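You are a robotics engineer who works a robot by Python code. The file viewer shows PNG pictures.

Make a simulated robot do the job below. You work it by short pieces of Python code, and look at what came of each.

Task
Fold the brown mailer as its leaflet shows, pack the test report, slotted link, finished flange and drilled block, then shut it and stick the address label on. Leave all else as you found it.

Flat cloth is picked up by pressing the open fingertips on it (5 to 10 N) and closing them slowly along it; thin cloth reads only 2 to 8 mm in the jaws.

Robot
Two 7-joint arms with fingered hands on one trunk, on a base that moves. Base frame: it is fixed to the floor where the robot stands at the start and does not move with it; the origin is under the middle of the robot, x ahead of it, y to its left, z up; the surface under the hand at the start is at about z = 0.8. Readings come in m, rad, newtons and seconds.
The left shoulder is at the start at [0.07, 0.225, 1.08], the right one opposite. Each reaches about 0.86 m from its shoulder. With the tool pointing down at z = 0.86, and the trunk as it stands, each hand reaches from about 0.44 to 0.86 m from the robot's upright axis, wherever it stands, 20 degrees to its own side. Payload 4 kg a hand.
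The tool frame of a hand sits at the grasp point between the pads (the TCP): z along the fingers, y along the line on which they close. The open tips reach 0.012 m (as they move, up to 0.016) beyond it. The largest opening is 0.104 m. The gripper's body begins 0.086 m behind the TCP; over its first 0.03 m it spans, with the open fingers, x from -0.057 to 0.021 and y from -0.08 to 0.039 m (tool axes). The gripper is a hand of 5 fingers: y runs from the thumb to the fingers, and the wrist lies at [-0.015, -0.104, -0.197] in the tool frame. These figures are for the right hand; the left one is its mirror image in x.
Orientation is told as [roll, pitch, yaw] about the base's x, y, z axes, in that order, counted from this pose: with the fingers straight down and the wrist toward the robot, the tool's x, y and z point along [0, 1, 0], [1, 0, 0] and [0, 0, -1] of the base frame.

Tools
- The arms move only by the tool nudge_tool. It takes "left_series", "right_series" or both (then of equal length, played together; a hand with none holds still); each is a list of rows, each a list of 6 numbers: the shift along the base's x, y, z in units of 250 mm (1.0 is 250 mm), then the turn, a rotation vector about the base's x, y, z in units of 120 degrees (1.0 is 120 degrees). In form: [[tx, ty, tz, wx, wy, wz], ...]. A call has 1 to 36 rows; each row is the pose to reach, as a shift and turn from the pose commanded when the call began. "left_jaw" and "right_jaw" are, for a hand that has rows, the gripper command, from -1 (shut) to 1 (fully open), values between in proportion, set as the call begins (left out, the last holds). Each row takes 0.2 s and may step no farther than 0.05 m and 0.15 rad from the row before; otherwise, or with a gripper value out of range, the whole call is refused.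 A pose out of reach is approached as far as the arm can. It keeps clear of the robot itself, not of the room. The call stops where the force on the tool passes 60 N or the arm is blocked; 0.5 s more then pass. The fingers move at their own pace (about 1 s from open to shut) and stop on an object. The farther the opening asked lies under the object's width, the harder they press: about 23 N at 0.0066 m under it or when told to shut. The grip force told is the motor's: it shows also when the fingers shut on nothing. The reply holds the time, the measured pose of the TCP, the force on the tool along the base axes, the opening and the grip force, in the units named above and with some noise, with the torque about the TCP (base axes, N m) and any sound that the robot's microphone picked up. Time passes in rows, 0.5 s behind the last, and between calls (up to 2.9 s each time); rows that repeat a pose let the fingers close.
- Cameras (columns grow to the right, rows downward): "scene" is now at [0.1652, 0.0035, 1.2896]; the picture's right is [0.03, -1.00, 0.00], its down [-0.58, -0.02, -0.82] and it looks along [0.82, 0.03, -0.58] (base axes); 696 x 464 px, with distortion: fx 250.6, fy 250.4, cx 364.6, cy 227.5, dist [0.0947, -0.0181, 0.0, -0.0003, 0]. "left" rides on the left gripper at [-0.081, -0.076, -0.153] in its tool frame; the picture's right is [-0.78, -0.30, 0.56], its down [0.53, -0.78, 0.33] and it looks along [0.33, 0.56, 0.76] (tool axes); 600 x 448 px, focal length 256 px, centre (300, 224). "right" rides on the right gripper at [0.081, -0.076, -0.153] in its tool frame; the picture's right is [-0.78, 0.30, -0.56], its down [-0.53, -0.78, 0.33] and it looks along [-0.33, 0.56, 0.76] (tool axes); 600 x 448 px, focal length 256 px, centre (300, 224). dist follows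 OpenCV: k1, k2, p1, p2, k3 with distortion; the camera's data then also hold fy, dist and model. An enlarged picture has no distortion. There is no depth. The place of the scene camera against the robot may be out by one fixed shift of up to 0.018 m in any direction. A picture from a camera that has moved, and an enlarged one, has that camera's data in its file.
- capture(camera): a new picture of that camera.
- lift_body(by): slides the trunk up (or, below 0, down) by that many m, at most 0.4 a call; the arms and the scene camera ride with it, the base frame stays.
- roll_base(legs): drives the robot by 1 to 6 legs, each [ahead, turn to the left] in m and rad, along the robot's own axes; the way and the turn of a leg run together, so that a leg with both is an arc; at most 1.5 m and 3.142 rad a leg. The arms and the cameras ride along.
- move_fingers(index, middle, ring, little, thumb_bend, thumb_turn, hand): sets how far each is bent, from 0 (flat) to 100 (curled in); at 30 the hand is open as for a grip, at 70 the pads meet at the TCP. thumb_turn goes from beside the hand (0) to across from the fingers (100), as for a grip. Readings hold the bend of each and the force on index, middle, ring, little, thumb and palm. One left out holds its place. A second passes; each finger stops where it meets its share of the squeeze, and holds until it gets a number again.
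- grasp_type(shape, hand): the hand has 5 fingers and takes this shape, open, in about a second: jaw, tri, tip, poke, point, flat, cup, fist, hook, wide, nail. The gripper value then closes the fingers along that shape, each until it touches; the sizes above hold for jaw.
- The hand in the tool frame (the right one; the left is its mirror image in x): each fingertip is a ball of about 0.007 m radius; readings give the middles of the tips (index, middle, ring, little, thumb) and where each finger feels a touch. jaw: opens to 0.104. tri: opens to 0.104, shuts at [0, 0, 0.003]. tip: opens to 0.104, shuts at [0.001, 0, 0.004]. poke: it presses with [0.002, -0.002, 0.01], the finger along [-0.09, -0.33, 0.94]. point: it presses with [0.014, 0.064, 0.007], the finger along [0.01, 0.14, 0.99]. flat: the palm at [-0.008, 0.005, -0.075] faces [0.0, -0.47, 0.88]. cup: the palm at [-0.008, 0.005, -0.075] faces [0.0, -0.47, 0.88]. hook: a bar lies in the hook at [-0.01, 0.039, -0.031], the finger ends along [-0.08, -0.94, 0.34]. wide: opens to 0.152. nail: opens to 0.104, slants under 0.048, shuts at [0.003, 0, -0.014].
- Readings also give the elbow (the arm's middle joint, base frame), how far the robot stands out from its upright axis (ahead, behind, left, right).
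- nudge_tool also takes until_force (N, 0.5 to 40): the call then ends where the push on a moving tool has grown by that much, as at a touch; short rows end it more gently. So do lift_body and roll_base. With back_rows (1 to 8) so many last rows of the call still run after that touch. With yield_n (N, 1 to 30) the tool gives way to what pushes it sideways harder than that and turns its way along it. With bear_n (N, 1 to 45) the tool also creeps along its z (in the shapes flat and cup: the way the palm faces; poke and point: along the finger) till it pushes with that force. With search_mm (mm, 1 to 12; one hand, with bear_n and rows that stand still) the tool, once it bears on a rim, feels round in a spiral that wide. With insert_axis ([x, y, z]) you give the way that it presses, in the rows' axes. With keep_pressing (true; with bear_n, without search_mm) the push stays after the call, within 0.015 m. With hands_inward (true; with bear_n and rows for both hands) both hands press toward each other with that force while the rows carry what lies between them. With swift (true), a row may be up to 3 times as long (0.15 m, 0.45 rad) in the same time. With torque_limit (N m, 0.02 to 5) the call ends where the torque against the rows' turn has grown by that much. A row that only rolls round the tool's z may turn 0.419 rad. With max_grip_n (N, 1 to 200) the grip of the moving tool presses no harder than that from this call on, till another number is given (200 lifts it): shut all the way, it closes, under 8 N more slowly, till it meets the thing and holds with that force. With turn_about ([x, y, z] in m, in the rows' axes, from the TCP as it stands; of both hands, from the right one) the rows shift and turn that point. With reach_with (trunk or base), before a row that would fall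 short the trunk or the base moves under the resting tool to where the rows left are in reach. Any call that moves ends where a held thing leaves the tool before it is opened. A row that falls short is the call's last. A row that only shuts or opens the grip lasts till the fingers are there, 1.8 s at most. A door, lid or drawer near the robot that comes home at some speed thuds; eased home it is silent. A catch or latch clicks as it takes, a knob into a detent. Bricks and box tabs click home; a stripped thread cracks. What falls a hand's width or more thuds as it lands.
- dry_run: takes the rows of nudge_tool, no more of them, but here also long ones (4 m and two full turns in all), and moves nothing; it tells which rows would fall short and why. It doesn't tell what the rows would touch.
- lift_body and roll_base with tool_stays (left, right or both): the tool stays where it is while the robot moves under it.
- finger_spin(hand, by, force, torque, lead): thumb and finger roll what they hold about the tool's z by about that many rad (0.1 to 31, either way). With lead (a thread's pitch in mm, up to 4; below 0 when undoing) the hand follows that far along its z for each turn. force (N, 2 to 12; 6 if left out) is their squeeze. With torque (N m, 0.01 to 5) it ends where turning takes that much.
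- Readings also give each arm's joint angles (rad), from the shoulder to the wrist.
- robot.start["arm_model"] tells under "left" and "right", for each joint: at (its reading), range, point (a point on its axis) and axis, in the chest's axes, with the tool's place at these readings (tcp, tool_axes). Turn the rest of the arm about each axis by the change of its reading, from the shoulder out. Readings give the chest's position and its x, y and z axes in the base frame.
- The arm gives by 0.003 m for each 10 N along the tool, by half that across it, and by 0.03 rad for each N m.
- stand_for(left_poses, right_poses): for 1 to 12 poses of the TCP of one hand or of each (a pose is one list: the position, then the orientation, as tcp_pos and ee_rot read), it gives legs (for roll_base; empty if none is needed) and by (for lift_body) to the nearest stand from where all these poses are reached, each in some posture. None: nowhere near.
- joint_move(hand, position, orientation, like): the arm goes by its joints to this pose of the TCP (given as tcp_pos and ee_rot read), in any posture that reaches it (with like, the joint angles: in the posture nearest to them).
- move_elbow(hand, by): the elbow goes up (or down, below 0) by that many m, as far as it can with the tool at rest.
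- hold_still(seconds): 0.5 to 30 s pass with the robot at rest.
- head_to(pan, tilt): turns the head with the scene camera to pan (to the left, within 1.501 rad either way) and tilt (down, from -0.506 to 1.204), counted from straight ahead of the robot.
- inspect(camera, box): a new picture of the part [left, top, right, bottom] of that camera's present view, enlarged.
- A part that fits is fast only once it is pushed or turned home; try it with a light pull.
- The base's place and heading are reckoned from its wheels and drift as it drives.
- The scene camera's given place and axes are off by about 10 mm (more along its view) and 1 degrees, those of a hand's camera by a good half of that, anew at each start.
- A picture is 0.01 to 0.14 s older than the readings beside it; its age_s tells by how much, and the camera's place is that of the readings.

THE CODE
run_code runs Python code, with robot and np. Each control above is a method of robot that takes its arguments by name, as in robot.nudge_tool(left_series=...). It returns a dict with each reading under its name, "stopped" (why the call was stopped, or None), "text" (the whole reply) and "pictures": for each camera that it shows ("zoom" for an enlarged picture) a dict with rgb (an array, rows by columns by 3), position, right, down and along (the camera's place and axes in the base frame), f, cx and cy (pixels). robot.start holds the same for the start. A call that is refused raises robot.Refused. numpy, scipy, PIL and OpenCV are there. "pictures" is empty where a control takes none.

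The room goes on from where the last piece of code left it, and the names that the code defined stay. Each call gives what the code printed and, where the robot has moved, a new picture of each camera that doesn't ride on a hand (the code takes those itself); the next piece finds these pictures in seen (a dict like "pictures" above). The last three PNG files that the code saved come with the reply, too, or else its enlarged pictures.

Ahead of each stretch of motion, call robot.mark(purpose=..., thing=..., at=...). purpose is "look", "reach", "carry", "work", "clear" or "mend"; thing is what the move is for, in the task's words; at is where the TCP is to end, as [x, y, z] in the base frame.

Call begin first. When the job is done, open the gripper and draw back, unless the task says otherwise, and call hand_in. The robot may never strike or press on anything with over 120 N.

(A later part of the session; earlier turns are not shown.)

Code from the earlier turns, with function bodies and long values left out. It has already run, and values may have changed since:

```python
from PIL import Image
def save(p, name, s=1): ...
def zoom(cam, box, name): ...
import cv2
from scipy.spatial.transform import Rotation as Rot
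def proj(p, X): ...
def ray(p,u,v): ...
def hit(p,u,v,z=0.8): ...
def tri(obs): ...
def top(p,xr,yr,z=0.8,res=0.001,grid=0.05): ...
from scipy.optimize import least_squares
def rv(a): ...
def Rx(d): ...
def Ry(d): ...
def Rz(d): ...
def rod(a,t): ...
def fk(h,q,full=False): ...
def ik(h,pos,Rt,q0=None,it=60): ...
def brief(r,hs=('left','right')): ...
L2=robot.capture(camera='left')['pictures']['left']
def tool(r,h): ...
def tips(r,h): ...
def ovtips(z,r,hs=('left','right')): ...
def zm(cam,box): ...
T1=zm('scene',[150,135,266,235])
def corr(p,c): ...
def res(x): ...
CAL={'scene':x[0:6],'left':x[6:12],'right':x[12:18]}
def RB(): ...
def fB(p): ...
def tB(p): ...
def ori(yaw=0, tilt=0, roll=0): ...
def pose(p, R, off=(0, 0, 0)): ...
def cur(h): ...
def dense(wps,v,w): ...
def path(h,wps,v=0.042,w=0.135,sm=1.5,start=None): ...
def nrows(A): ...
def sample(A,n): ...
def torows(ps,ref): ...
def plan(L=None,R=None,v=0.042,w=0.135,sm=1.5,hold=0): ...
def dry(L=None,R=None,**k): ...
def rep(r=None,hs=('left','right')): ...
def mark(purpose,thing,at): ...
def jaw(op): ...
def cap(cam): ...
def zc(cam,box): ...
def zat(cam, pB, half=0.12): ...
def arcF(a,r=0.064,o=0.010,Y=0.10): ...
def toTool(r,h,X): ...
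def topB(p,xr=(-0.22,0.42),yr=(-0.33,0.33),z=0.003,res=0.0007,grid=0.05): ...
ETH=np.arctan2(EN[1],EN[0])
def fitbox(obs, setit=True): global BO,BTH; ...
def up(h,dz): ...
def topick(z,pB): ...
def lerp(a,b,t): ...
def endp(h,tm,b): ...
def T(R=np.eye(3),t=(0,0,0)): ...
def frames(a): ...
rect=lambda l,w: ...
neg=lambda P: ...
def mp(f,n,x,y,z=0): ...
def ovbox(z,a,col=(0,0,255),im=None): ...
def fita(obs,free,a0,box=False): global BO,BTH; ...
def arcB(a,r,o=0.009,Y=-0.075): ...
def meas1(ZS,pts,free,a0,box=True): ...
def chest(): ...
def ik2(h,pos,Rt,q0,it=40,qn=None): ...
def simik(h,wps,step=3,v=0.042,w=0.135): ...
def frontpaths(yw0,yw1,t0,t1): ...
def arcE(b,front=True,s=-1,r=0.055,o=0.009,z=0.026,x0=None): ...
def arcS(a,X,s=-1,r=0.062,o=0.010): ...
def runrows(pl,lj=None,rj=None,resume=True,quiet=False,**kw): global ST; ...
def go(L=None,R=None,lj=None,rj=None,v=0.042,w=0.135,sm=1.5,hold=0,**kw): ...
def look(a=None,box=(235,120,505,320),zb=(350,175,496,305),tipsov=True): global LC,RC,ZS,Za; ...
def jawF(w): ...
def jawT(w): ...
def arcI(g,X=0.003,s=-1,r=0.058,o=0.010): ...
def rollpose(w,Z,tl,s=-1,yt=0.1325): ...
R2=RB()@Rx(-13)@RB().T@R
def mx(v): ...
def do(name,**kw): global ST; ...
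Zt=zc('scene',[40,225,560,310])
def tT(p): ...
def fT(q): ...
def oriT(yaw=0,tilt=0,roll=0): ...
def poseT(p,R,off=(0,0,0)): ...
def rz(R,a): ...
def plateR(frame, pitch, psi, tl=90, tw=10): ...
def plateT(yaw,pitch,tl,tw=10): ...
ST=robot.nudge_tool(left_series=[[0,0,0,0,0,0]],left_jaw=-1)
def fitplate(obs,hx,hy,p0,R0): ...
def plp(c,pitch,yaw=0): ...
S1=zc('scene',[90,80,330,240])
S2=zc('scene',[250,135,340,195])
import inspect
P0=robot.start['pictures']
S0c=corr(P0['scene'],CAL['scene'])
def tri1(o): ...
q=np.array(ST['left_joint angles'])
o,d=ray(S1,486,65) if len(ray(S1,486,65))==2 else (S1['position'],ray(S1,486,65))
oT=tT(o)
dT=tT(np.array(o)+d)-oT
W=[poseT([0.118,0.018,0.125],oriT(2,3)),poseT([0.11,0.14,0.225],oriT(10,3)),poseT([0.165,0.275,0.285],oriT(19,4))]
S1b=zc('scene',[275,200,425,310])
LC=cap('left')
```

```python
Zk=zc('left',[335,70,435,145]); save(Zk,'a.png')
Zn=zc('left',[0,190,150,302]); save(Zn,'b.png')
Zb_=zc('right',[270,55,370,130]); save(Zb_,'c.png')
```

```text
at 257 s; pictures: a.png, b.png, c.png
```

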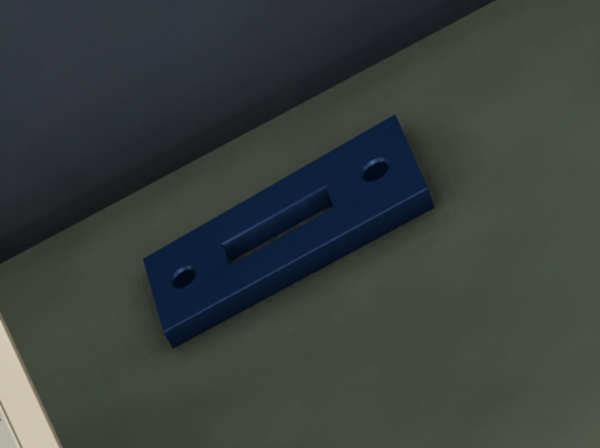

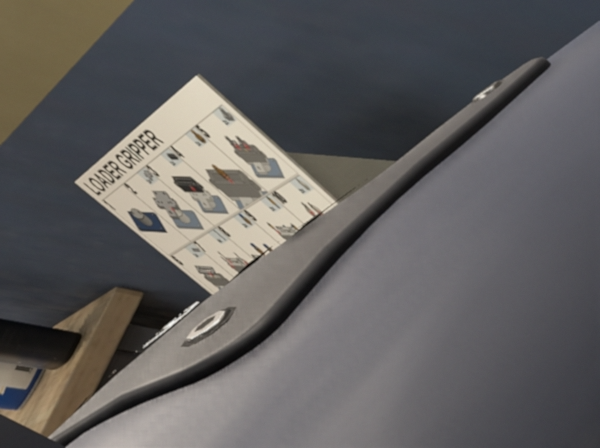

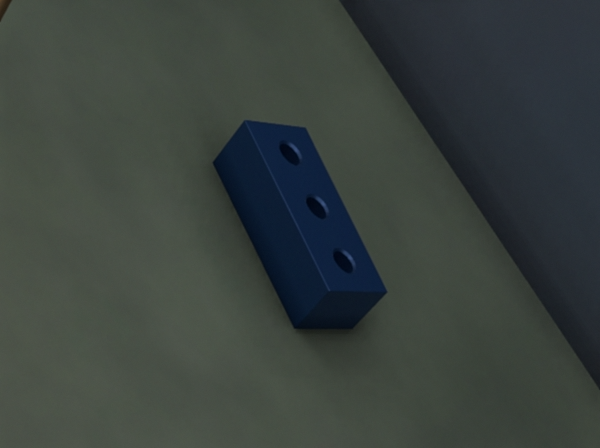

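```python
def fitblock(obs,p0,yaw0,dims0):
    def f(x):
        R=rv([0,0,ETH+x[2]])
        return np.concatenate([proj(p,fT([x[0],x[1],0])+R@np.array([sx*x[3]/2,sy*x[4]/2,sz*x[5]]))-[u,v] for p,u,v,(sx,sy,sz) in obs])
    s=least_squares(f,[p0[0],p0[1],np.radians(yaw0),*dims0],x_scale=[0.001,0.001,0.01,0.001,0.001,0.001]); x=s.x
    print('centre',x[:2].round(4),'yaw',np.degrees(x[2]).round(1),'dims',x[3:].round(4),'res',s.fun.round(1)); return x
LK=fitblock([(Zk,144,259,(1,1,1)),(Zk,395,115,(1,-1,1)),(Zk,427,187,(-1,-1,1)),(Zk,164,331,(-1,1,1)),(Zk,173,347,(-1,1,0)),(Zk,434,207,(-1,-1,0))],[0.613,0.252],4,[0.042,0.1,0.012])
BK=fitblock([(Zb_,246,121,(-1,1,1)),(Zb_,305,128,(1,1,1)),(Zb_,387,291,(1,-1,1)),(Zb_,330,290,(-1,-1,1)),(Zb_,213,163,(-1,1,0)),(Zb_,295,328,(-1,-1,0)),(Zb_,353,328,(1,-1,0))],[0.532,-0.12],-14,[0.032,0.073,0.025])
mark('reach','slotted link',fT([0.613,0.245,0.012]))
do('roll_base',legs=[[0.115,0.0],[0.078,-0.262]])
print(ST['robot x, y, heading'],tT(chest()[0]),np.degrees(ST['robot x, y, heading'][2]-ETH))
for h in ('left','right'): print(h,tT(cur(h)[0]).round(3),tT(ST[h+'_elbow']).round(3))
LC=cap('left'); save(LC,'b.png'); RC=cap('right'); save(RC,'c.png'); SC=cap('scene')
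```

```text
centre [0.6191 0.2527] yaw 5.0 dims [0.0437 0.1005 0.0095] res [ 0.1 -0.   0.3 -0.1 -0.2  0.2 -0.3 -0.   0.3  0.3 -0.1 -0.3]
centre [ 0.5397 -0.1193] yaw -13.5 dims [0.0348 0.075  0.0217] res [-0.6 -0.2  0.2  0.3  0.5  0.3  0.2 -0.1  0.1  0.   0.3 -0.2 -0.7 -0.2]
[0.3561, -0.4593, 0.031] [-0.17804135 -0.05918698  0.4013    ] -9.576548294301968
left [0.426 0.132 0.286] [0.161 0.372 0.324]
right [ 0.176 -0.428  0.193] [-0.189 -0.623  0.401]
at 260 s; pictures: scene, b.png, c.png
```

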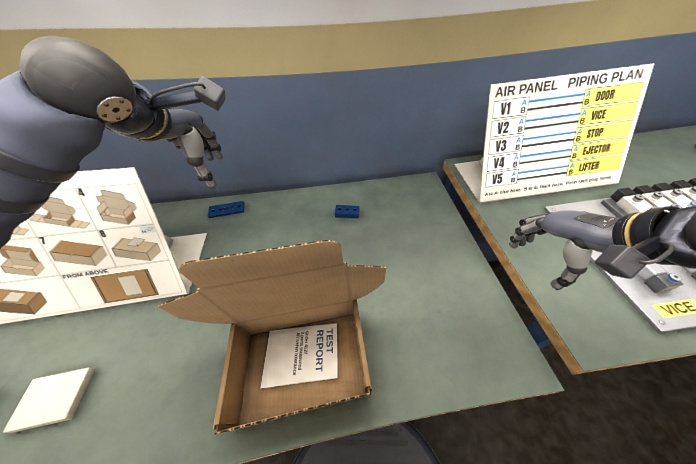

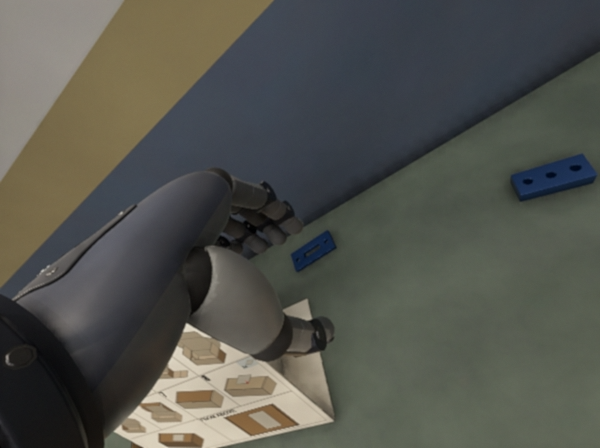

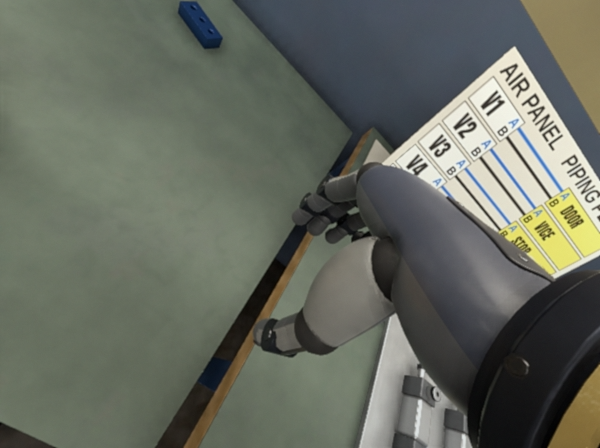

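```python
Zk=zc('scene',[190,185,260,232]); save(Zk,'a.png')
Zk2=zc('left',[270,215,360,282]); save(Zk2,'b.png')
print('leaflet BR',tT(hit(SC,186,294,0.803)).round(3),'foot',tT(hit(SC,207,233,0.803)).round(3),'corner',tT(hit(SC,564,391,0.8)).round(3))
HM=np.zeros((448,600),np.uint8); cv2.fillPoly(HM,[np.array([(0,295),(60,250),(135,200),(165,176),(215,165),(272,180),(303,225),(282,250),(250,254),(288,310),(338,315),(338,352),(285,362),(230,348),(192,328),(152,393),(108,442),(103,448),(0,448)])],1)
pl_,Rl_=cur('left'); camT={k:(Rl_.T@(np.array(LC[k])-(pl_ if k=='position' else 0))) for k in ('position','right','down','along')}
def vis(ps):
    p,R=ps; c={**LC,**{k:R@camT[k]+(p if k=='position' else 0) for k in camT}}; o=tT(c['position']); s=''
    for u in (0.67,0.62,0.57,0.52,0.47):
        for v in np.arange(0.8,0.3,-0.04):
            X=np.array([u,v,0.005]); uv=proj(c,fT(X)); ok=0<uv[0]<600 and 0<uv[1]<448 and (fT(X)-c['position'])@c['along']>0
            ch='.' if not ok else ('h' if HM[int(uv[1]),int(uv[0])] else 'O')
            g=lambda P:P[0]-0.337-0.58*P[2]
            if g(o)<0:
                t=g(o)/(g(o)-g(X)); Q=o+t*(X-o)
                if Q[1]>0.294 and Q[2]<0.263: ch='L'
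            s+=ch
        s+='\n'
    print('cam',o.round(3)); print(s)
for pos,o in [((0.57,0.17,0.17),(4,4,0)),((0.6,0.22,0.10),(5,4,-8)),((0.615,0.245,0.04),(5,3,-10)),((0.58,0.2,0.15),(5,10,10)),((0.58,0.2,0.15),(25,4,0)),((0.58,0.2,0.15),(-15,4,0))]:
    print(pos,o); vis(poseT(pos,oriT(*o)))
print((rv([0,0,ETH]).T@oriT(0,0,10)).round(2))
```

```text
leaflet BR [0.33  0.293 0.003] foot [0.521 0.289 0.003] corner [ 0.003 -0.473  0.   ]
(0.57, 0.17, 0.17) (4, 4, 0)
cam [0.493 0.087 0.314]
hhhhhhhhhhhhO
hhhhhhOOOhhhh
hhhhOOOOOOOhh
hOOOOOOOOOOOO
...........OO

(0.6, 0.22, 0.1) (5, 4, -8)
cam [0.522 0.157 0.254]
hhhhhhhhhhhhh
hhhhhhhhhhhhh
hhhhhhhhOOOOO
.........OOOO
.............

(0.615, 0.245, 0.04) (5, 3, -10)
cam [0.539 0.188 0.197]
..hhhhhhhhhhh
...hhhhhhhhhh
....hhhhhhOOO
.............
.............

(0.58, 0.2, 0.15) (5, 10, 10)
cam [0.491 0.093 0.269]
OOOOOhhhhhhOO
OOOOOOOOhhhhh
OOOOOOOOOOOOh
OOOOOOOOOOOOO
.............

(0.58, 0.2, 0.15) (25, 4, 0)
cam [0.537 0.095 0.294]
hhhhhhhhhhhhO
hhhhhhhhhhhOO
hhhhhhhhhhhhh
hhhhhhhOOhhhh
hhhhhhOOOOOOO

(0.58, 0.2, 0.15) (-15, 4, 0)
cam [0.48  0.147 0.294]
....OOOOOOhhh
......OOOOOOh
.........OOOO
............O
.............

[[ 0.    1.    0.  ]
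 [ 0.98 -0.    0.17]
 [ 0.17  0.   -0.98]]
at 260 s; pictures: a.png, b.png
```

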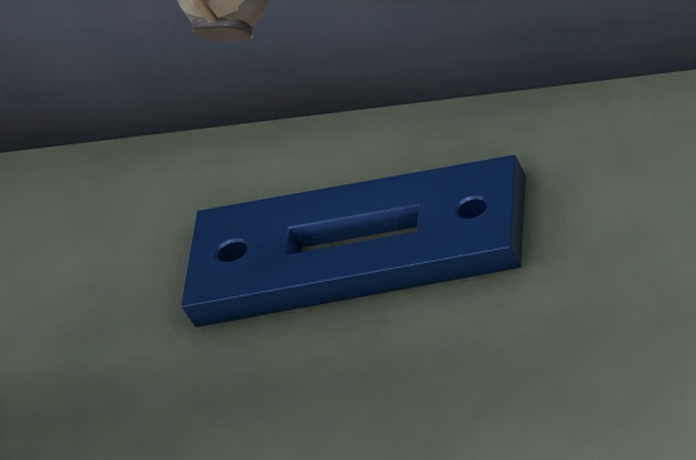

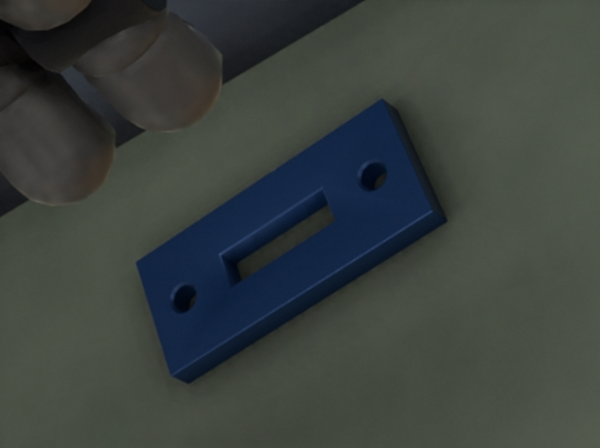

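```python
oS=[(Zk,197,210,(1,1,1)),(Zk,515,155,(1,-1,1)),(Zk,511,246,(-1,-1,1)),(Zk,181,306,(-1,1,1)),(Zk,196,327,(-1,1,0)),(Zk,520,267,(-1,-1,0)),(Zk,526,177,(1,-1,0))]
oL=[(Zk2,136,262,(1,1,1)),(Zk2,383,99,(1,-1,1)),(Zk2,433,209,(-1,-1,1)),(Zk2,171,375,(-1,1,1)),(Zk2,187,383,(-1,1,0)),(Zk2,447,220,(-1,-1,0))]
fitblock(oS,[0.613,0.252],4,[0.042,0.1,0.012]); fitblock(oL,[0.613,0.252],4,[0.042,0.1,0.012])
W=[poseT([0.51,0.165,0.235],oriT(5,8,6)),poseT([0.578,0.2,0.145],oriT(5,10,11))]
simik('left',W+[poseT([0.612,0.243,0.012],oriT(2,2,9))],step=1); dry(L=W+[poseT([0.612,0.243,0.012],oriT(2,2,9))])
go(L=W,resume=False); print('elbow',tT(ST['left_elbow']).round(3))
LC=cap('left'); save(LC,'b.png'); Zk3=zc('left',[80,260,330,448]); save(Zk3,'c.png')
```

```text
centre [0.6104 0.25  ] yaw 5.1 dims [0.0435 0.0999 0.01  ] res [ 0.3  0.8  0.1 -0.1 -1.3  0.1 -0.  -0.3 -0.2 -0.2  1.1  0.4  0.1 -0.7]
centre [0.6124 0.2559] yaw 5.2 dims [0.0437 0.1007 0.0092] res [ 0.3  0.4  0.1 -0.5 -0.3  0.6 -0.4  0.2  0.3 -0.3  0.1 -0.3]
0 [ 1.05  0.88 -0.66  1.95  0.77 -1.73  0.87] 0.0 elb [0.05 0.34 0.31] wr [0.19 0.12 0.47]
1 [ 1.    0.84 -0.63  1.87  0.67 -1.68  0.78] 0.0001 elb [0.05 0.33 0.29] wr [0.22 0.12 0.45]
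2 [ 0.97  0.8  -0.63  1.76  0.57 -1.6   0.71] 0.0002 elb [0.05 0.32 0.28] wr [0.24 0.12 0.43]
3 [ 0.94  0.77 -0.64  1.66  0.5  -1.51  0.66] 0.0001 elb [0.05 0.31 0.27] wr [0.27 0.13 0.4 ]
4 [ 0.92  0.74 -0.65  1.56  0.45 -1.41  0.62] 0.0 elb [0.05 0.31 0.26] wr [0.29 0.13 0.37]
5 [ 0.9   0.71 -0.67  1.44  0.4  -1.3   0.58] 0.0 elb [0.06 0.3  0.25] wr [0.31 0.14 0.34]
6 [ 0.89  0.68 -0.68  1.32  0.39 -1.2   0.55] 0.0 elb [0.06 0.29 0.25] wr [0.33 0.15 0.31]
7 [ 0.89  0.66 -0.7   1.19  0.42 -1.1   0.5 ] 0.0 elb [0.06 0.28 0.24] wr [0.34 0.16 0.27]
8 [ 0.91  0.62 -0.72  1.02  0.47 -1.    0.44] 0.0 elb [0.06 0.27 0.24] wr [0.36 0.18 0.24]
9 [ 0.94  0.58 -0.75  0.84  0.53 -0.9   0.36] 0.0001 elb [0.07 0.26 0.25] wr [0.37 0.19 0.22]
10 [ 0.96  0.56 -0.77  0.76  0.56 -0.86  0.33] 0.0 elb [0.08 0.25 0.25] wr [0.38 0.19 0.21]
rows 11 every row is in reach
left fingertips at the last pose, as now bent (base frame): [[1.113, -0.007, 0.808], [1.109, 0.01, 0.81], [1.106, 0.025, 0.817], [1.104, 0.037, 0.832], [1.035, -0.019, 0.807]]
t 261.6 stopped: None
  left B [0.459  0.1699 0.1443] yaw,tilt,roll [ 3.4  9.9 11.1] F [ 0.6 -0.9 -0.6] T [-0.01  0.    0.  ] open 0.0649 grip 0.0 ff [0.1, 0.0, 0.1, 0.0, 0.0, 0.0] elb [0.06 0.31 0.29]
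   left joints allow a turn about the tool's z of : [1.571, -1.571]
elbow [0.181 0.331 0.287]
at 262 s; pictures: scene, b.png, c.png
```

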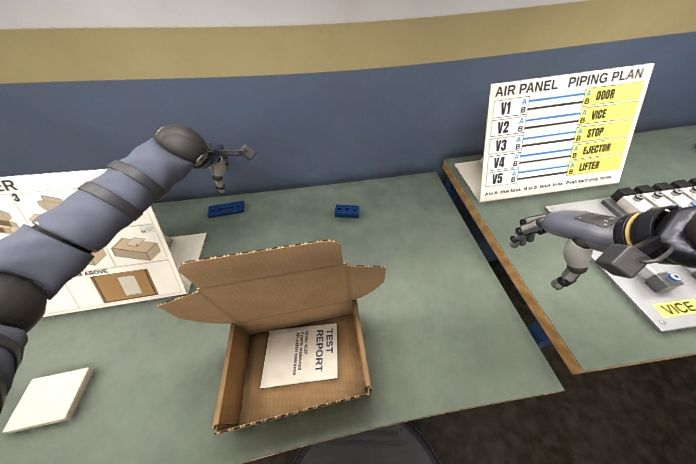

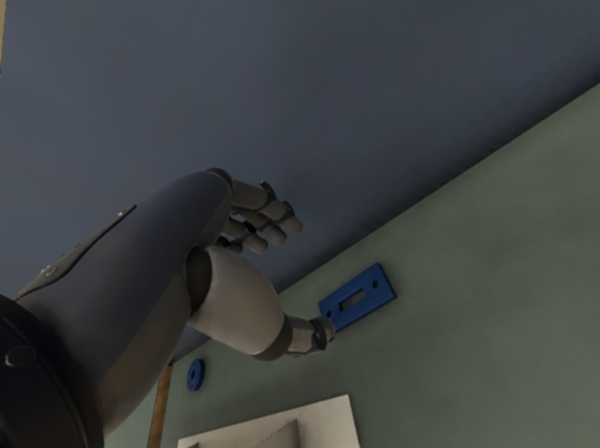

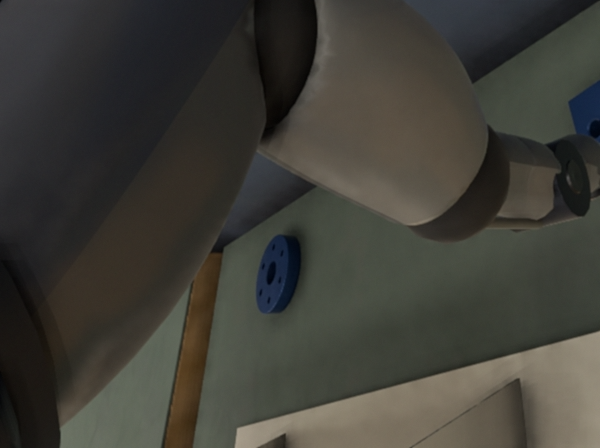

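```python
Zf1=zc('left',[150,340,240,407]); save(Zf1,'a.png')
Zf2=zc('left',[140,335,380,448]); save(Zf2,'b.png')
print('centre',tT(hit(Zk3,272,272,0.81)).round(3))
for uv in [(278,235),(267,313),(256,290),(288,255)]: print(tT(hit(Zk3,*uv,0.81)).round(3))
print('foot',tT(hit(Zk3,237,428,0.803)).round(3),tT(hit(LC,349,394,0.803)).round(3),'bench corner',tT(hit(Zk3,223,248,0.8)).round(3),tT(hit(Zk3,193,440,0.8)).round(3),'next bench',tT(hit(Zk3,192,283,0.8)).round(3),tT(hit(Zk3,166,440,0.8)).round(3))
```

```text
centre [0.621 0.668 0.01 ]
[0.65  0.664 0.01 ]
[0.592 0.668 0.01 ]
[0.614 0.696 0.01 ]
[0.628 0.64  0.01 ]
foot [0.522 0.715 0.003] [0.522 0.29  0.003] bench corner [0.677 0.819 0.   ] [0.522 0.814 0.   ] next bench [0.66  0.894 0.   ] [0.528 0.883 0.   ]
at 262 s; pictures: a.png, b.png
```

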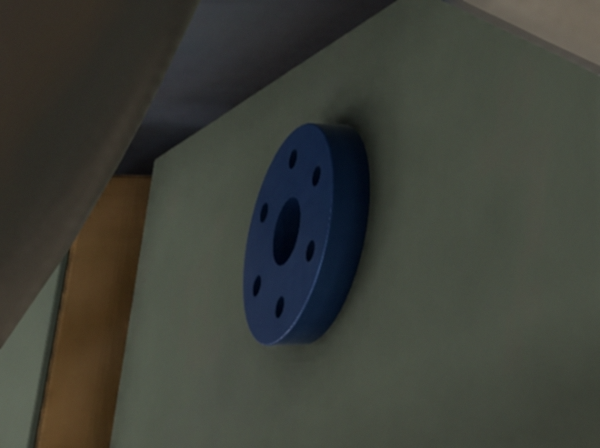

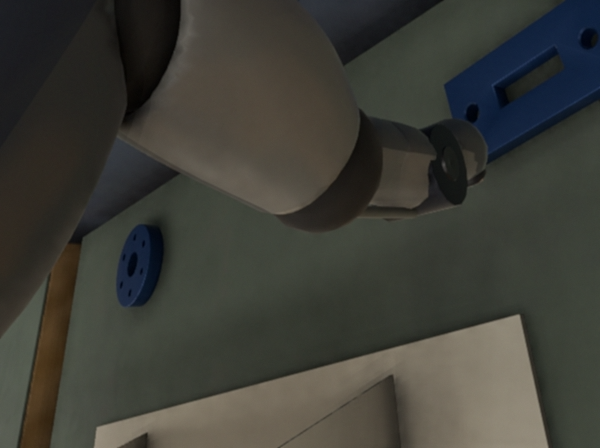

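```python
FL_=np.array([0.621,0.667])
Zk2=zc('left',[305,250,425,340]); save(Zk2,'b.png')
print(ST['left_fingertips'])
Zw=zc('scene',[100,110,280,230]); save(Zw,'a.png')
```

```text
[[-0.006, 0.0392, 0.0035], [0.0105, 0.0398, 0.0045], [0.0277, 0.0397, -0.0003], [0.0414, 0.0407, -0.0128], [0.0003, -0.0402, 0.0034]]
at 262 s; pictures: b.png, a.png
```

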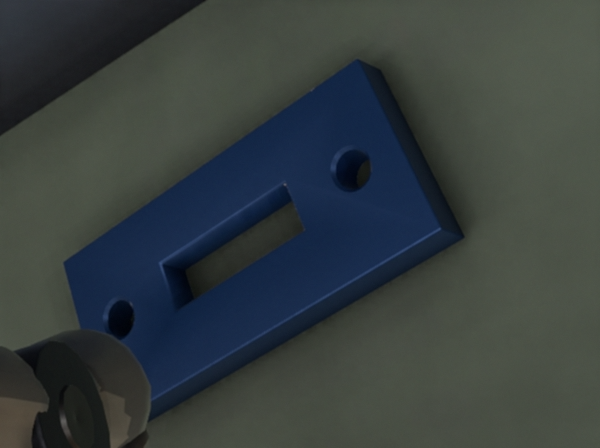

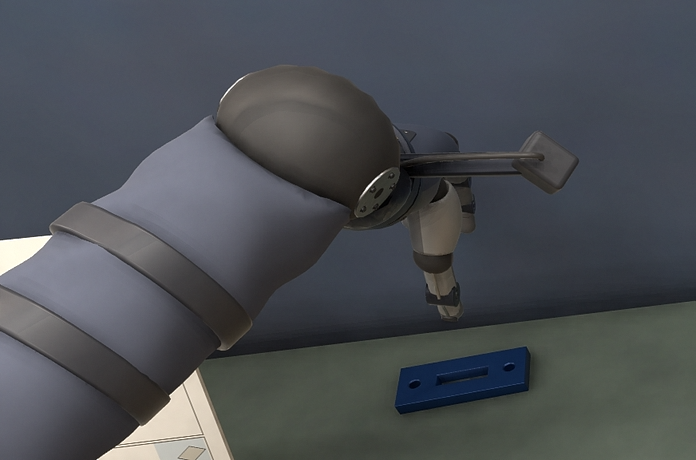

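```python
LK=fitblock([(Zk2,64,263,(1,1,1)),(Zk2,358,59,(1,-1,1)),(Zk2,439,228,(-1,-1,1)),(Zk2,464,237,(-1,-1,0)),(Zk2,381,70,(1,-1,0))],[0.613,0.252],4,[0.042,0.1,0.012])
Rg=oriT(5,1,9.5)
cL=np.array([(LK[0]+0.611)/2,(LK[1]+0.251)/2]); g=cL+np.array([np.sin(np.radians(5)),-np.cos(np.radians(5))])*0.005
print(g)
W=[poseT([g[0]-0.006,g[1]-0.012,0.075],oriT(5,4,11)),poseT([g[0],g[1],0.026],Rg)]
go(L=W,resume=False); el=tT(ST['left_elbow']); p,R=cur('left'); wr=tT(p+R@np.array([0.015,-0.104,-0.197])); print('elbow',el.round(3),'wrist',wr.round(3))
def segd(a,b,c,d):
    s=np.linspace(0,1,60)[:,None]; A_=a+s*(b-a); B_=c+s*(d-c); return np.linalg.norm(A_[:,None]-B_[None],axis=2).min()
print('to leaflet edge',segd(el,wr,np.array([0.331,0.291,0]),np.array([0.484,0.291,0.263])).round(3))
print([tT(t).round(4) for t in tips(ST,'left')])
Zw=zc('scene',[130,140,280,240]); save(Zw,'a.png'); Zk2=zc('left',[200,180,420,380]); save(Zk2,'b.png')
```

```text
centre [0.6098 0.2529] yaw 5.2 dims [0.0435 0.0998 0.0098] res [-0.3 -0.4 -0.5  0.3  0.8 -0.2 -0.  -0.2 -0.2  0.5]
[0.61081522 0.24698331]
t 263.0 stopped: None
  left B [0.4903 0.2137 0.0262] yaw,tilt,roll [3.5 1.1 9.4] F [ 0.6  0.1 -0.7] T [0.   0.02 0.01] open 0.0649 grip 0.1 ff [0.0, 0.0, 0.1, 0.1, 0.0, 0.0] elb [0.09 0.26 0.27]
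   left joints allow a turn about the tool's z of : [0.524, -0.873]
elbow [0.205 0.279 0.266] wrist [0.505 0.219 0.221]
to leaflet edge 0.062
[array([0.6503, 0.2439, 0.0225]), array([0.6495, 0.2603, 0.0242]), array([0.6478, 0.2764, 0.0318]), array([0.6476, 0.2879, 0.0464]), array([0.5707, 0.2432, 0.0221])]
at 263 s; pictures: scene, a.png, b.png
```

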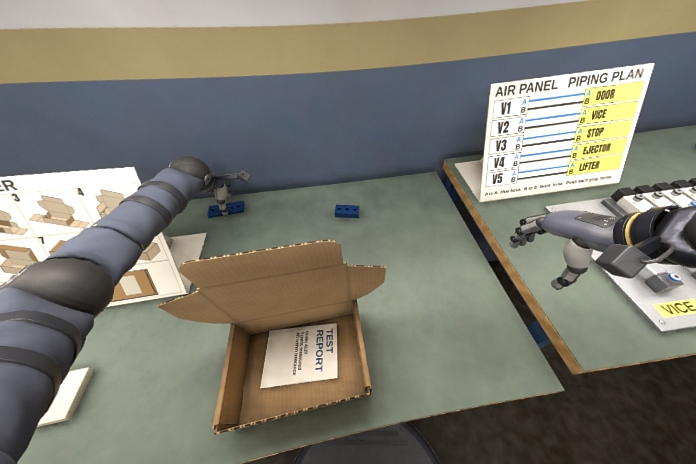

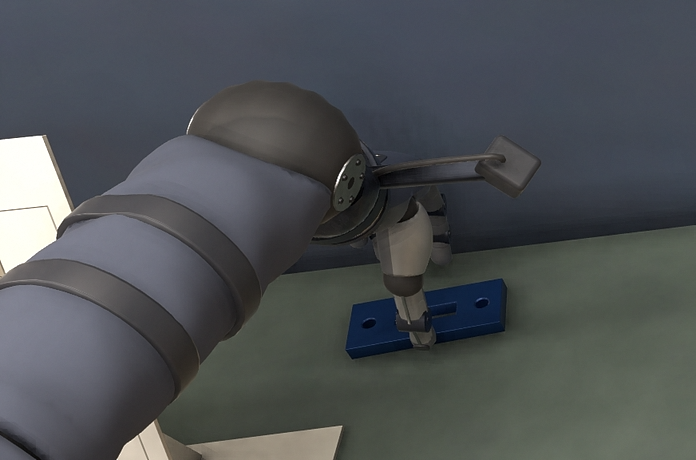

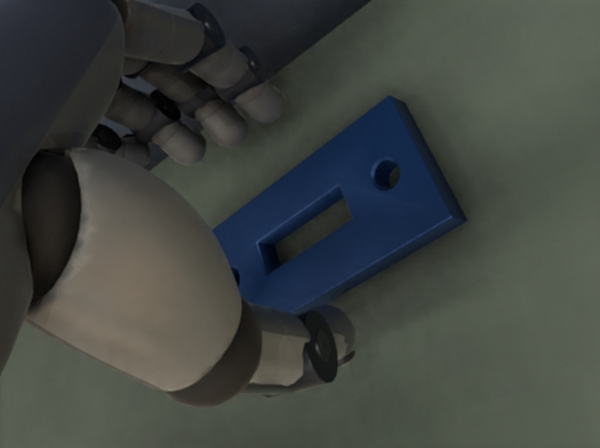

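```python
Rg=oriT(5,1,8.5)
go(L=[poseT([g[0],g[1],0.007],Rg)],v=0.005,until_force=2.5,resume=False)
print([tT(t).round(4) for t in tips(ST,'left')])
def shut(h,j=-1,**kw):
    global ST
    ST=robot.nudge_tool(**{h+'_series':[[0,0,0,0,0,0]],h+'_jaw':j},**kw); rep(hs=(h,)); print([tT(t).round(4) for t in tips(ST,h)])
shut('left')
Zk2=zc('left',[200,180,420,380]); save(Zk2,'b.png')
```

```text
t 264.6 stopped: stopped in row 6 (left hand): the force on the tool changed by as much as was asked; the commanded pose now lies on the row's line, as far along as the tool got
  left B [0.4889 0.2152 0.0125] yaw,tilt,roll [3.3 1.  8.9] F [ 0.5 -0.5  0.3] T [-0.    0.04  0.03] open 0.0647 grip 0.0 ff [0.0, 0.0, 0.1, 0.0, 0.8, 0.0] elb [0.08 0.25 0.26]
   left_touch : [None, None, None, None, [-0.0039, -0.0435, 0.0119]]
   left joints allow a turn about the tool's z of : [0.524, -0.873]
   stopped in row 6 (left hand) : the force on the tool changed by as much as was asked; the commanded pose now lies on the row's line, as far along as the tool got
[array([0.6489, 0.2451, 0.0088]), array([0.6481, 0.2616, 0.0104]), array([0.6465, 0.2778, 0.0177]), array([0.6462, 0.2894, 0.0322]), array([0.5692, 0.2447, 0.0085])]
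t 265.9 stopped: None
  left B [0.4895 0.2144 0.0135] yaw,tilt,roll [3.4 0.9 8.4] F [ 0.7 -0.2  0.6] T [0.02 0.01 0.  ] open 0.0369 grip 15.8 ff [2.3, 0.6, 0.0, 0.1, 1.9, 0.0] elb [0.08 0.25 0.26]
   left_mean force : [-0.06, -0.09, 0.98]
   left_touch : [[-0.0074, 0.02, 0.0069], [0.0107, 0.0184, 0.0055], None, None, [-0.0004, -0.0257, 0.0039]]
   right_mean force : [0.09, -0.04, 0.05]
   left joints allow a turn about the tool's z of : [0.524, -0.873]
[array([0.6344, 0.2437, 0.0077]), array([0.6324, 0.2604, 0.0106]), array([0.6291, 0.275 , 0.0179]), array([0.6261, 0.2888, 0.0317]), array([0.5775, 0.2446, 0.0099])]
at 266 s; pictures: scene, b.png
```

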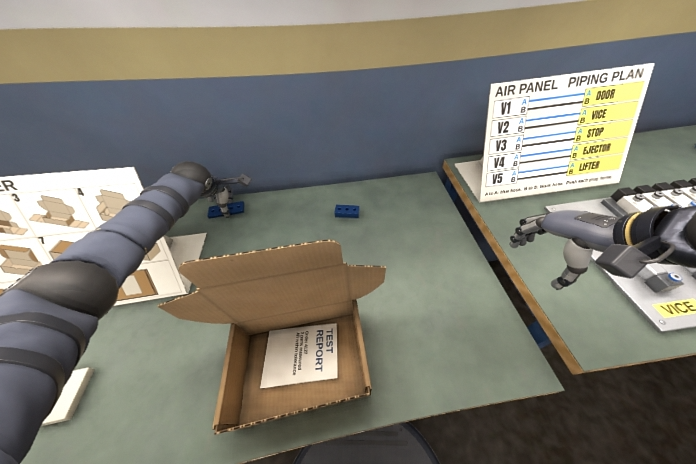

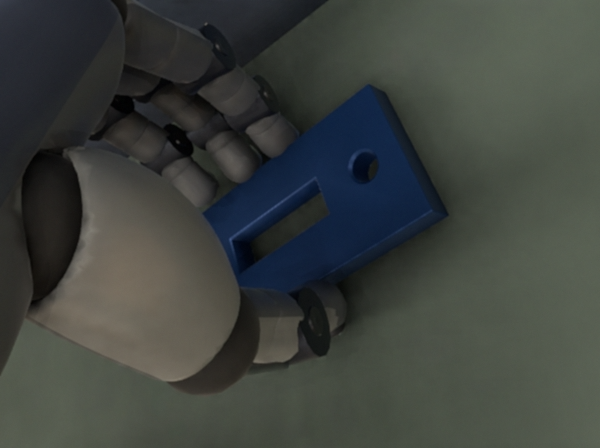

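```python
r_=robot.capture(camera='left'); print([k for k in r_]); print(r_['text'][:1500])
```

```text
['stopped', 'text', 'taken', 'pictures']
taken
at 266 s; pictures: none, as the robot has not moved
```

```python
mark('carry','slotted link',fB([0.0,0.055,0.02]))
go(L=[up('left',0.016)],v=0.007,resume=False); print([tT(t).round(4) for t in tips(ST,'left')])
Zw=zc('scene',[190,175,270,230]); save(Zw,'a.png'); Zk2=zc('left',[200,180,420,380]); save(Zk2,'b.png')
```

```text
t 267.1 stopped: None
  left B [0.488  0.2136 0.0286] yaw,tilt,roll [3.4 0.8 8.4] F [-0.4 -0.2 -1. ] T [-0.01  0.   -0.01] open 0.0322 grip 22.8 ff [12.0, 6.6, 3.1, 0.1, 22.3, 0.0] elb [0.08 0.26 0.26]
   left_touch : [[-0.0066, 0.0201, 0.0038], [0.0112, 0.0192, 0.0051], [0.0243, 0.0177, 0.0084], None, [-0.001, -0.0234, 0.0033]]
   left joints allow a turn about the tool's z of : [0.524, -0.873]
[array([0.6325, 0.2426, 0.0248]), array([0.6312, 0.2588, 0.026 ]), array([0.6263, 0.2737, 0.0335]), array([0.6229, 0.2871, 0.047 ]), array([0.5795, 0.2429, 0.0248])]
at 267 s; pictures: scene, a.png, b.png
```

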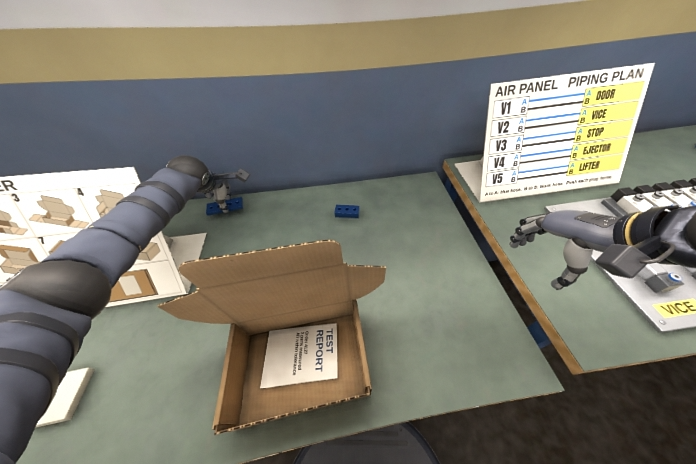

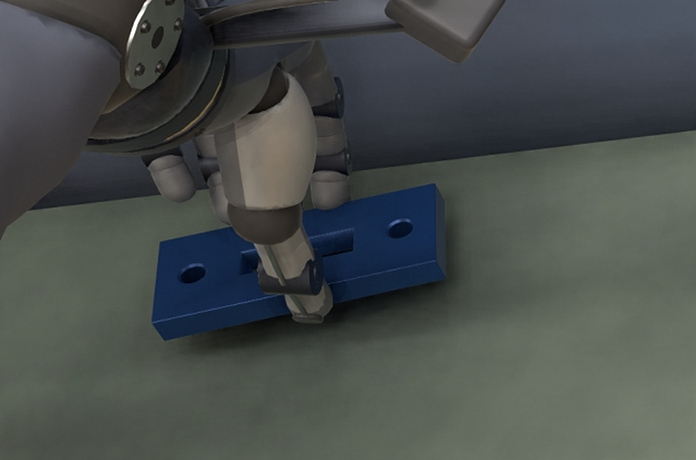

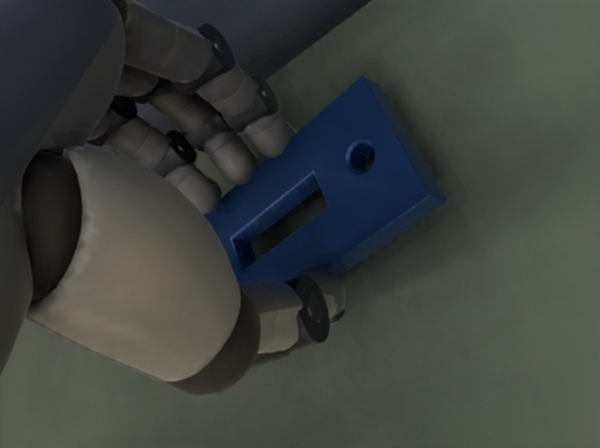

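```python
obs=[(Zw,160,241,(1,1,0.005)),(Zw,435,183,(1,-1,0.005)),(Zw,437,260,(-1,-1,0.005)),(Zw,152,320,(-1,1,0.005)),(Zw,164,340,(-1,1,-0.005)),(Zw,446,279,(-1,-1,-0.005))]
obs2=[(Zk2,362,76,(1,-1,0.005)),(Zk2,428,196,(-1,-1,0.005)),(Zk2,446,199,(-1,-1,-0.005)),(Zk2,377,85,(1,-1,-0.005)),(Zk2,361,156,(0,-0.74,0.005))]
for o in (obs,obs+obs2):
    pc,Rc=fitplate(o,0.0218,0.05,fT([0.607,0.25,0.02]),rv([0,0,ETH+0.09]))
    p,R=cur('left'); print(tT(pc).round(4),Rot.from_matrix(rv([0,0,ETH]).T@Rc).as_euler('ZYX',degrees=True).round(1))
    print('tips in link frame',((tips(ST,'left')-pc)@Rc).round(4)); print('touch',[((p+R@np.array(t)-pc)@Rc).round(4) for t in ST['left_touch'] if t])
```

```text
res [-0.3 -0.3  0.2  0.6 -0.5 -0.1 -0.4  0.9  0.5 -0.7  0.4 -0.4]
[0.612  0.249  0.0178] [ 8.1  0.1 -0. ]
tips in link frame [[ 0.0193 -0.0092  0.007 ]
 [ 0.0204  0.007   0.0082]
 [ 0.0176  0.0224  0.0157]
 [ 0.0162  0.0362  0.0292]
 [-0.033  -0.0015  0.007 ]]
touch [array([ 0.0158, -0.0099,  0.0063]), array([0.0159, 0.0079, 0.0076]), array([0.0151, 0.0214, 0.0063]), array([-0.0274, -0.002 ,  0.007 ])]
res [-2.   0.2 -4.7 -1.2 -8.3  1.3 -4.7  4.1 -2.5  2.  -6.1  0.5  3.1 -5.3  3.6 -2.3  4.  -0.9  6.5 -5.8  1.4 -2.7]
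[0.6087 0.2489 0.0208] [ 6.5 -1.2 -2.2]
tips in link frame [[ 0.0229 -0.009   0.0032]
 [ 0.0236  0.0071  0.0051]
 [ 0.0205  0.0222  0.0132]
 [ 0.0189  0.0354  0.0273]
 [-0.0296 -0.0029  0.0046]]
touch [array([ 0.0194, -0.0098,  0.0026]), array([0.019 , 0.0079, 0.0046]), array([0.0179, 0.0215, 0.0038]), array([-0.0239, -0.0032,  0.0045])]
at 267 s; pictures: none, as the robot has not moved
```

```python
Zb1=zc('scene',[318,192,378,232]); save(Zb1,'a.png'); Zb2=zc('right',[155,0,245,67]); save(Zb2,'b.png')
Wr=[poseT([0.33,-0.3,0.2],oriT(-2,3)),poseT([0.5,-0.14,0.11],oriT(-10,5)),poseT([0.532,-0.118,0.015],oriT(-10,5))]
simik('right',Wr,step=2); dry(R=Wr)
```

```text
0 [ 1.04  1.52 -1.07  2.35  1.2  -1.02  0.59] 0.0 elb [-0.31 -0.63  0.39] wr [-0.05 -0.47  0.39]
2 [ 0.82  1.11 -0.74  2.27  0.97 -1.38  0.74] 0.0 elb [-0.22 -0.61  0.3 ] wr [ 0.   -0.41  0.39]
4 [ 0.83  0.71 -0.69  2.12  0.71 -1.63  0.75] 0.0002 elb [-0.13 -0.55  0.24] wr [ 0.06 -0.35  0.39]
6 [ 0.9   0.49 -0.82  1.92  0.53 -1.62  0.8 ] 0.0 elb [-0.07 -0.49  0.23] wr [ 0.12 -0.29  0.37]
8 [ 0.94  0.29 -0.9   1.65  0.38 -1.54  0.84] 0.0 elb [-0.04 -0.43  0.22] wr [ 0.17 -0.24  0.34]
10 [ 0.99  0.08 -0.95  1.31  0.27 -1.4   0.87] 0.0 elb [-0.01 -0.37  0.23] wr [ 0.23 -0.18  0.31]
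12 [ 1.   -0.09 -0.97  0.94  0.18 -1.18  0.9 ] 0.0001 elb [ 0.   -0.31  0.23] wr [ 0.26 -0.15  0.25]
14 [ 1.01 -0.2  -0.98  0.65  0.14 -0.98  0.91] 0.0 elb [ 0.   -0.28  0.24] wr [ 0.28 -0.14  0.2 ]
rows 15 every row is in reach
right fingertips at the last pose, as now bent (base frame): [[1.11, -0.375, 0.815], [1.11, -0.392, 0.815], [1.111, -0.408, 0.818], [1.111, -0.424, 0.833], [1.021, -0.383, 0.808]]
at 267 s; pictures: scene, a.png, b.png
```

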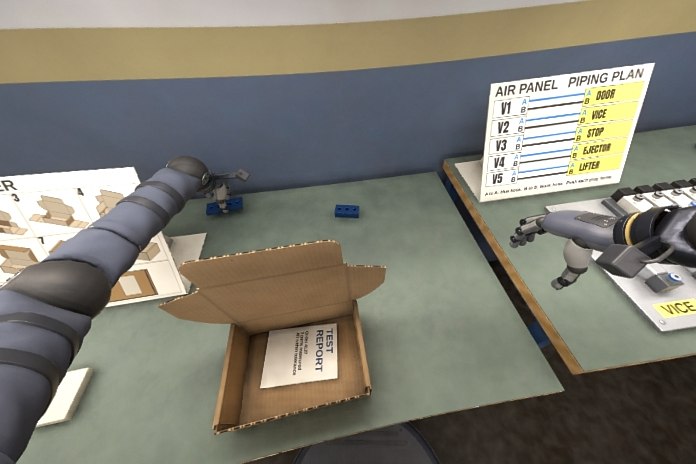

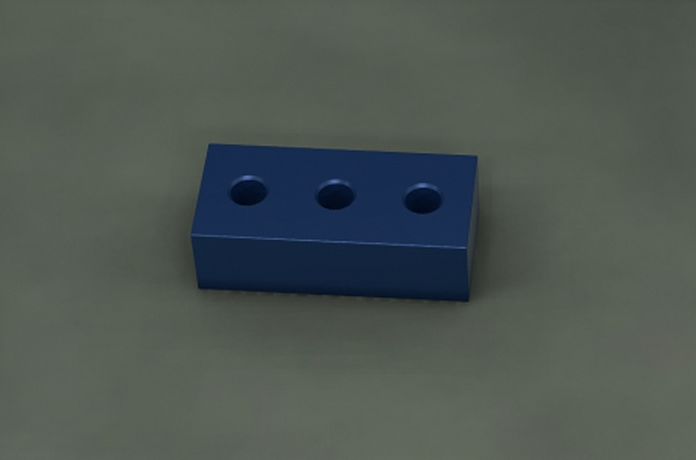

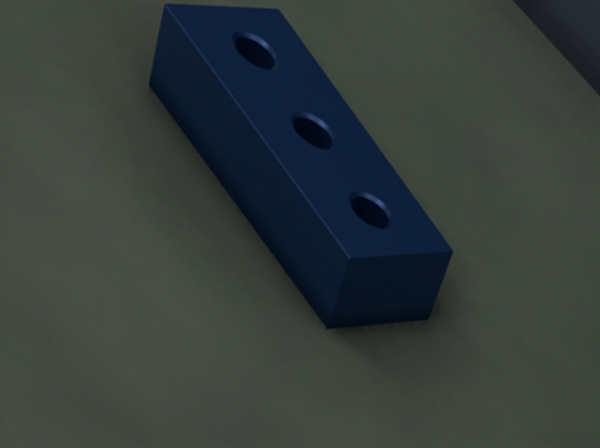

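```python
B1=fitblock([(Zb1,209,144,(1,1,1)),(Zb1,477,156,(1,-1,1)),(Zb1,467,248,(-1,-1,1)),(Zb1,191,235,(-1,1,1)),(Zb1,199,288,(-1,1,0)),(Zb1,468,301,(-1,-1,0))],[0.532,-0.12],-14,[0.032,0.073,0.025])
B2=fitblock([(Zb2,165,4,(-1,1,1)),(Zb2,278,9,(1,1,1)),(Zb2,452,251,(1,-1,1)),(Zb2,349,258,(-1,-1,1)),(Zb2,150,86,(-1,1,0)),(Zb2,328,328,(-1,-1,0)),(Zb2,429,319,(1,-1,0))],[0.532,-0.12],-14,[0.032,0.073,0.025])
gb=(B1[:2]+B2[:2])/2+[0.001,0.003]
Wr=[poseT([0.33,-0.31,0.19],oriT(0,3,4)),poseT([0.50,-0.15,0.115],oriT(-7,4,8)),poseT([gb[0],gb[1],0.048],oriT(-8,3,8))]
Wl=[poseT([0.585,0.21,0.045],oriT(5,2,8.5))]
mark('reach','drilled block',fT([gb[0],gb[1],0.015]))
go(L=Wl,R=Wr,rj=jaw(0.062),resume=False)
el=tT(ST['right_elbow']); p,R=cur('right'); wr=tT(p+R@np.array([-0.015,-0.104,-0.197])); print('elbow',el.round(3),'wrist',wr.round(3),'to flap',segd(el,wr,np.array([0.208,-0.168,0.2]),np.array([0.205,-0.095,0.235])).round(3))
Zk2b=zc('left',[200,180,420,380]); save(Zk2b,'b.png'); Zb2=zc('right',[190,180,410,380]); save(Zb2,'c.png')
```

```text
centre [ 0.5311 -0.1238] yaw -13.6 dims [0.0347 0.0748 0.0214] res [ 0.3  0.1  0.2  0.  -0.6 -0.2 -0.   0.1 -0.3  0.1  0.5 -0.1]
centre [ 0.5374 -0.1176] yaw -13.5 dims [0.0348 0.0753 0.0218] res [ 0.1  0.   0.2  1.3  0.8  0.2  1.2 -0.9 -1.  -0.7 -0.3  0.  -1.1  0.1]
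t 270.4 stopped: None
  left B [0.4644 0.1793 0.0436] yaw,tilt,roll [3.  2.1 8.7] F [0.3 0.5 0. ] T [-0.01 -0.02 -0.01] open 0.0306 grip 23.2 ff [14.1, 10.6, 0.0, 0.0, 21.3, 0.0] elb [0.07 0.28 0.25]
  right B [ 0.4054 -0.147   0.0492] yaw,tilt,roll [-9.2  3.2  8. ] F [ 0.5 -0.2  0.5] T [-0.   -0.02 -0.05] open 0.0616 grip 0.1 ff [0.1, 0.0, 0.1, 0.1, 0.0, 0.0] elb [ 0.02 -0.33  0.28]
   left_touch : [[-0.0068, 0.021, 0.0037], [0.0128, 0.0217, 0.0114], None, None, [0.0017, -0.023, 0.0028]]
   left joints allow a turn about the tool's z of : [1.047, -1.222]
   right joints allow a turn about the tool's z of : [0.524, -0.698]
elbow [ 0.157 -0.313  0.278] wrist [ 0.417 -0.143  0.236] to flap 0.112
at 270 s; pictures: scene, b.png, c.png
```

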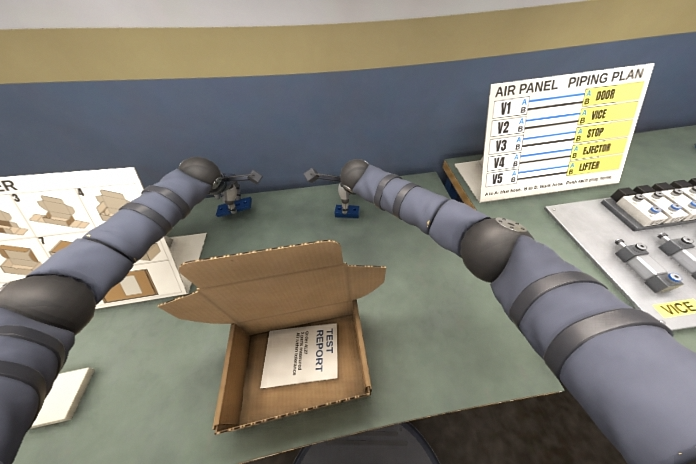

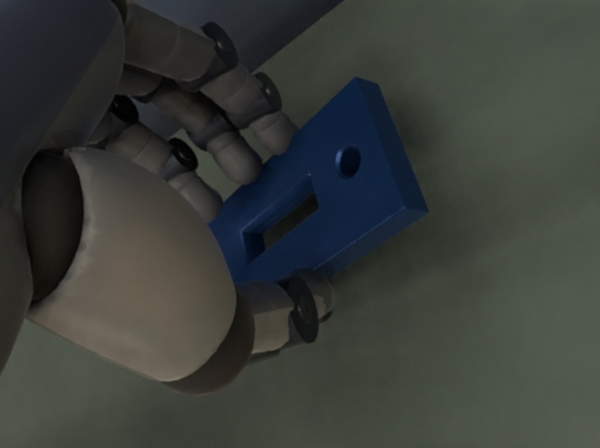

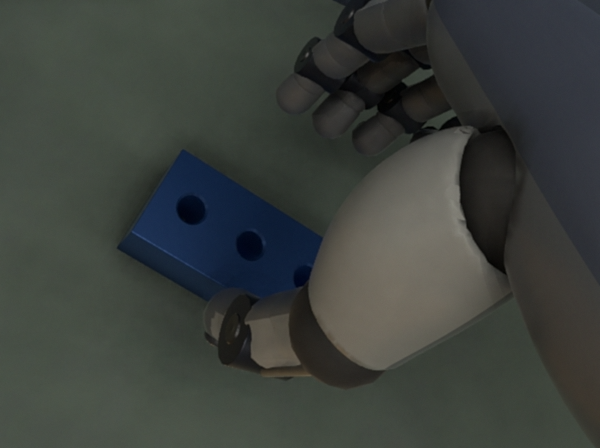

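```python
Zw=zc('scene',[195,175,275,230]); save(Zw,'a.png')
obs2=[(Zk2b,356,76,(1,-1,0.005)),(Zk2b,403,206,(-1,-1,0.005)),(Zk2b,428,211,(-1,-1,-0.005)),(Zk2b,379,85,(1,-1,-0.005)),(Zk2b,348,161,(0,-0.74,0.005))]
print(ST['left_fingertips'],ST['left_bend'])
```

```text
[[-0.007, 0.0246, 0.0057], [0.0097, 0.0229, 0.0039], [0.0267, 0.0145, -0.0018], [0.0423, 0.0182, -0.0121], [0.0015, -0.0283, 0.0033]] [56.0, 57.0, 65.0, 63.0, 58.0, 100.0]
at 270 s; pictures: a.png
```

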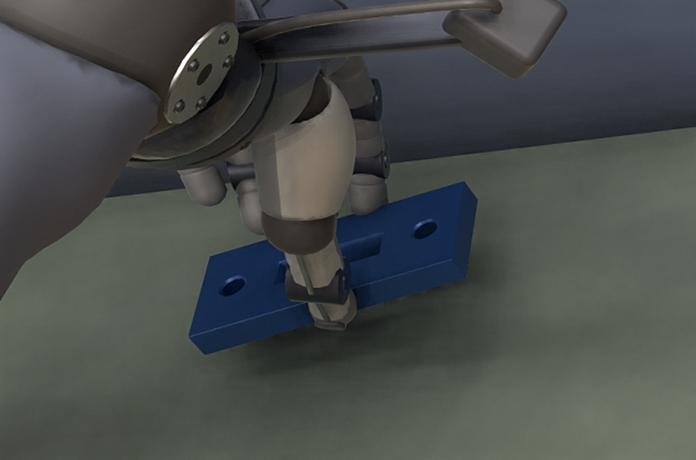

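```python
obs=[(Zw,210,255,(1,1,0.005)),(Zw,465,182,(1,-1,0.005)),(Zw,452,259,(-1,-1,0.005)),(Zw,189,335,(-1,1,0.005)),(Zw,206,355,(-1,1,-0.005)),(Zw,466,277,(-1,-1,-0.005)),(Zw,478,199,(1,-1,-0.005))]
for o in (obs,obs2,obs+obs2):
    pc,Rc=fitplate(o,0.0218,0.05,fT([0.585,0.21,0.035]),rv([0,0,ETH+0.09]))
    p,R=cur('left'); print(tT(pc).round(4),Rot.from_matrix(rv([0,0,ETH]).T@Rc).as_euler('ZYX',degrees=True).round(1))
    print('tips in link frame',((tips(ST,'left')-pc)@Rc).round(4)); print('touch',[((p+R@np.array(t)-pc)@Rc).round(4) for t in ST['left_touch'] if t])
```

```text
res [ 0.4  0.3 -0.9 -1.2 -0.1 -0.4 -0.3  0.6 -0.1 -1.1  0.7  0.7  0.2  1. ]
[0.59   0.2142 0.0308] [  1.7   2.6 -10.7]
tips in link frame [[ 0.0205 -0.0097  0.0063]
 [ 0.0177  0.0054  0.0133]
 [ 0.008   0.0193  0.0235]
 [ 0.01    0.0307  0.0387]
 [-0.0328 -0.004   0.0067]]
touch [array([ 0.0167, -0.0102,  0.0079]), array([0.0169, 0.0108, 0.0072]), array([-0.0276, -0.0038,  0.0077])]
res [ 0.   0.7 -0.1  0.2  0.4 -0.1  0.2 -0.2 -0.6 -0.5]
[0.586  0.2163 0.0323] [  1.4   3.  -10. ]
tips in link frame [[ 0.0244 -0.0114  0.0049]
 [ 0.0216  0.0037  0.0117]
 [ 0.0117  0.0177  0.0217]
 [ 0.0136  0.0293  0.0367]
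 [-0.0289 -0.0059  0.0048]]
touch [array([ 0.0207, -0.012 ,  0.0065]), array([0.0208, 0.0091, 0.0055]), array([-0.0237, -0.0057,  0.0059])]
res [ 0.4  1.5 -3.5 -1.6 -5.9  0.1 -3.5  2.5 -2.5  0.9 -4.3  1.3 -1.6  0.7  1.8 -5.   2.   0.9  4.4  0.2  3.6 -6.2  1.  -2.7]
[0.5845 0.2126 0.0355] [  0.4   2.8 -12.1]
tips in link frame [[ 0.0264 -0.0068  0.0022]
 [ 0.0232  0.008   0.0095]
 [ 0.0131  0.0214  0.02  ]
 [ 0.0148  0.0325  0.0354]
 [-0.0271 -0.0023  0.0023]]
touch [array([ 0.0226, -0.0075,  0.0037]), array([0.0223, 0.0135, 0.0035]), array([-0.0218, -0.002 ,  0.0033])]
at 270 s; pictures: none, as the robot has not moved
```

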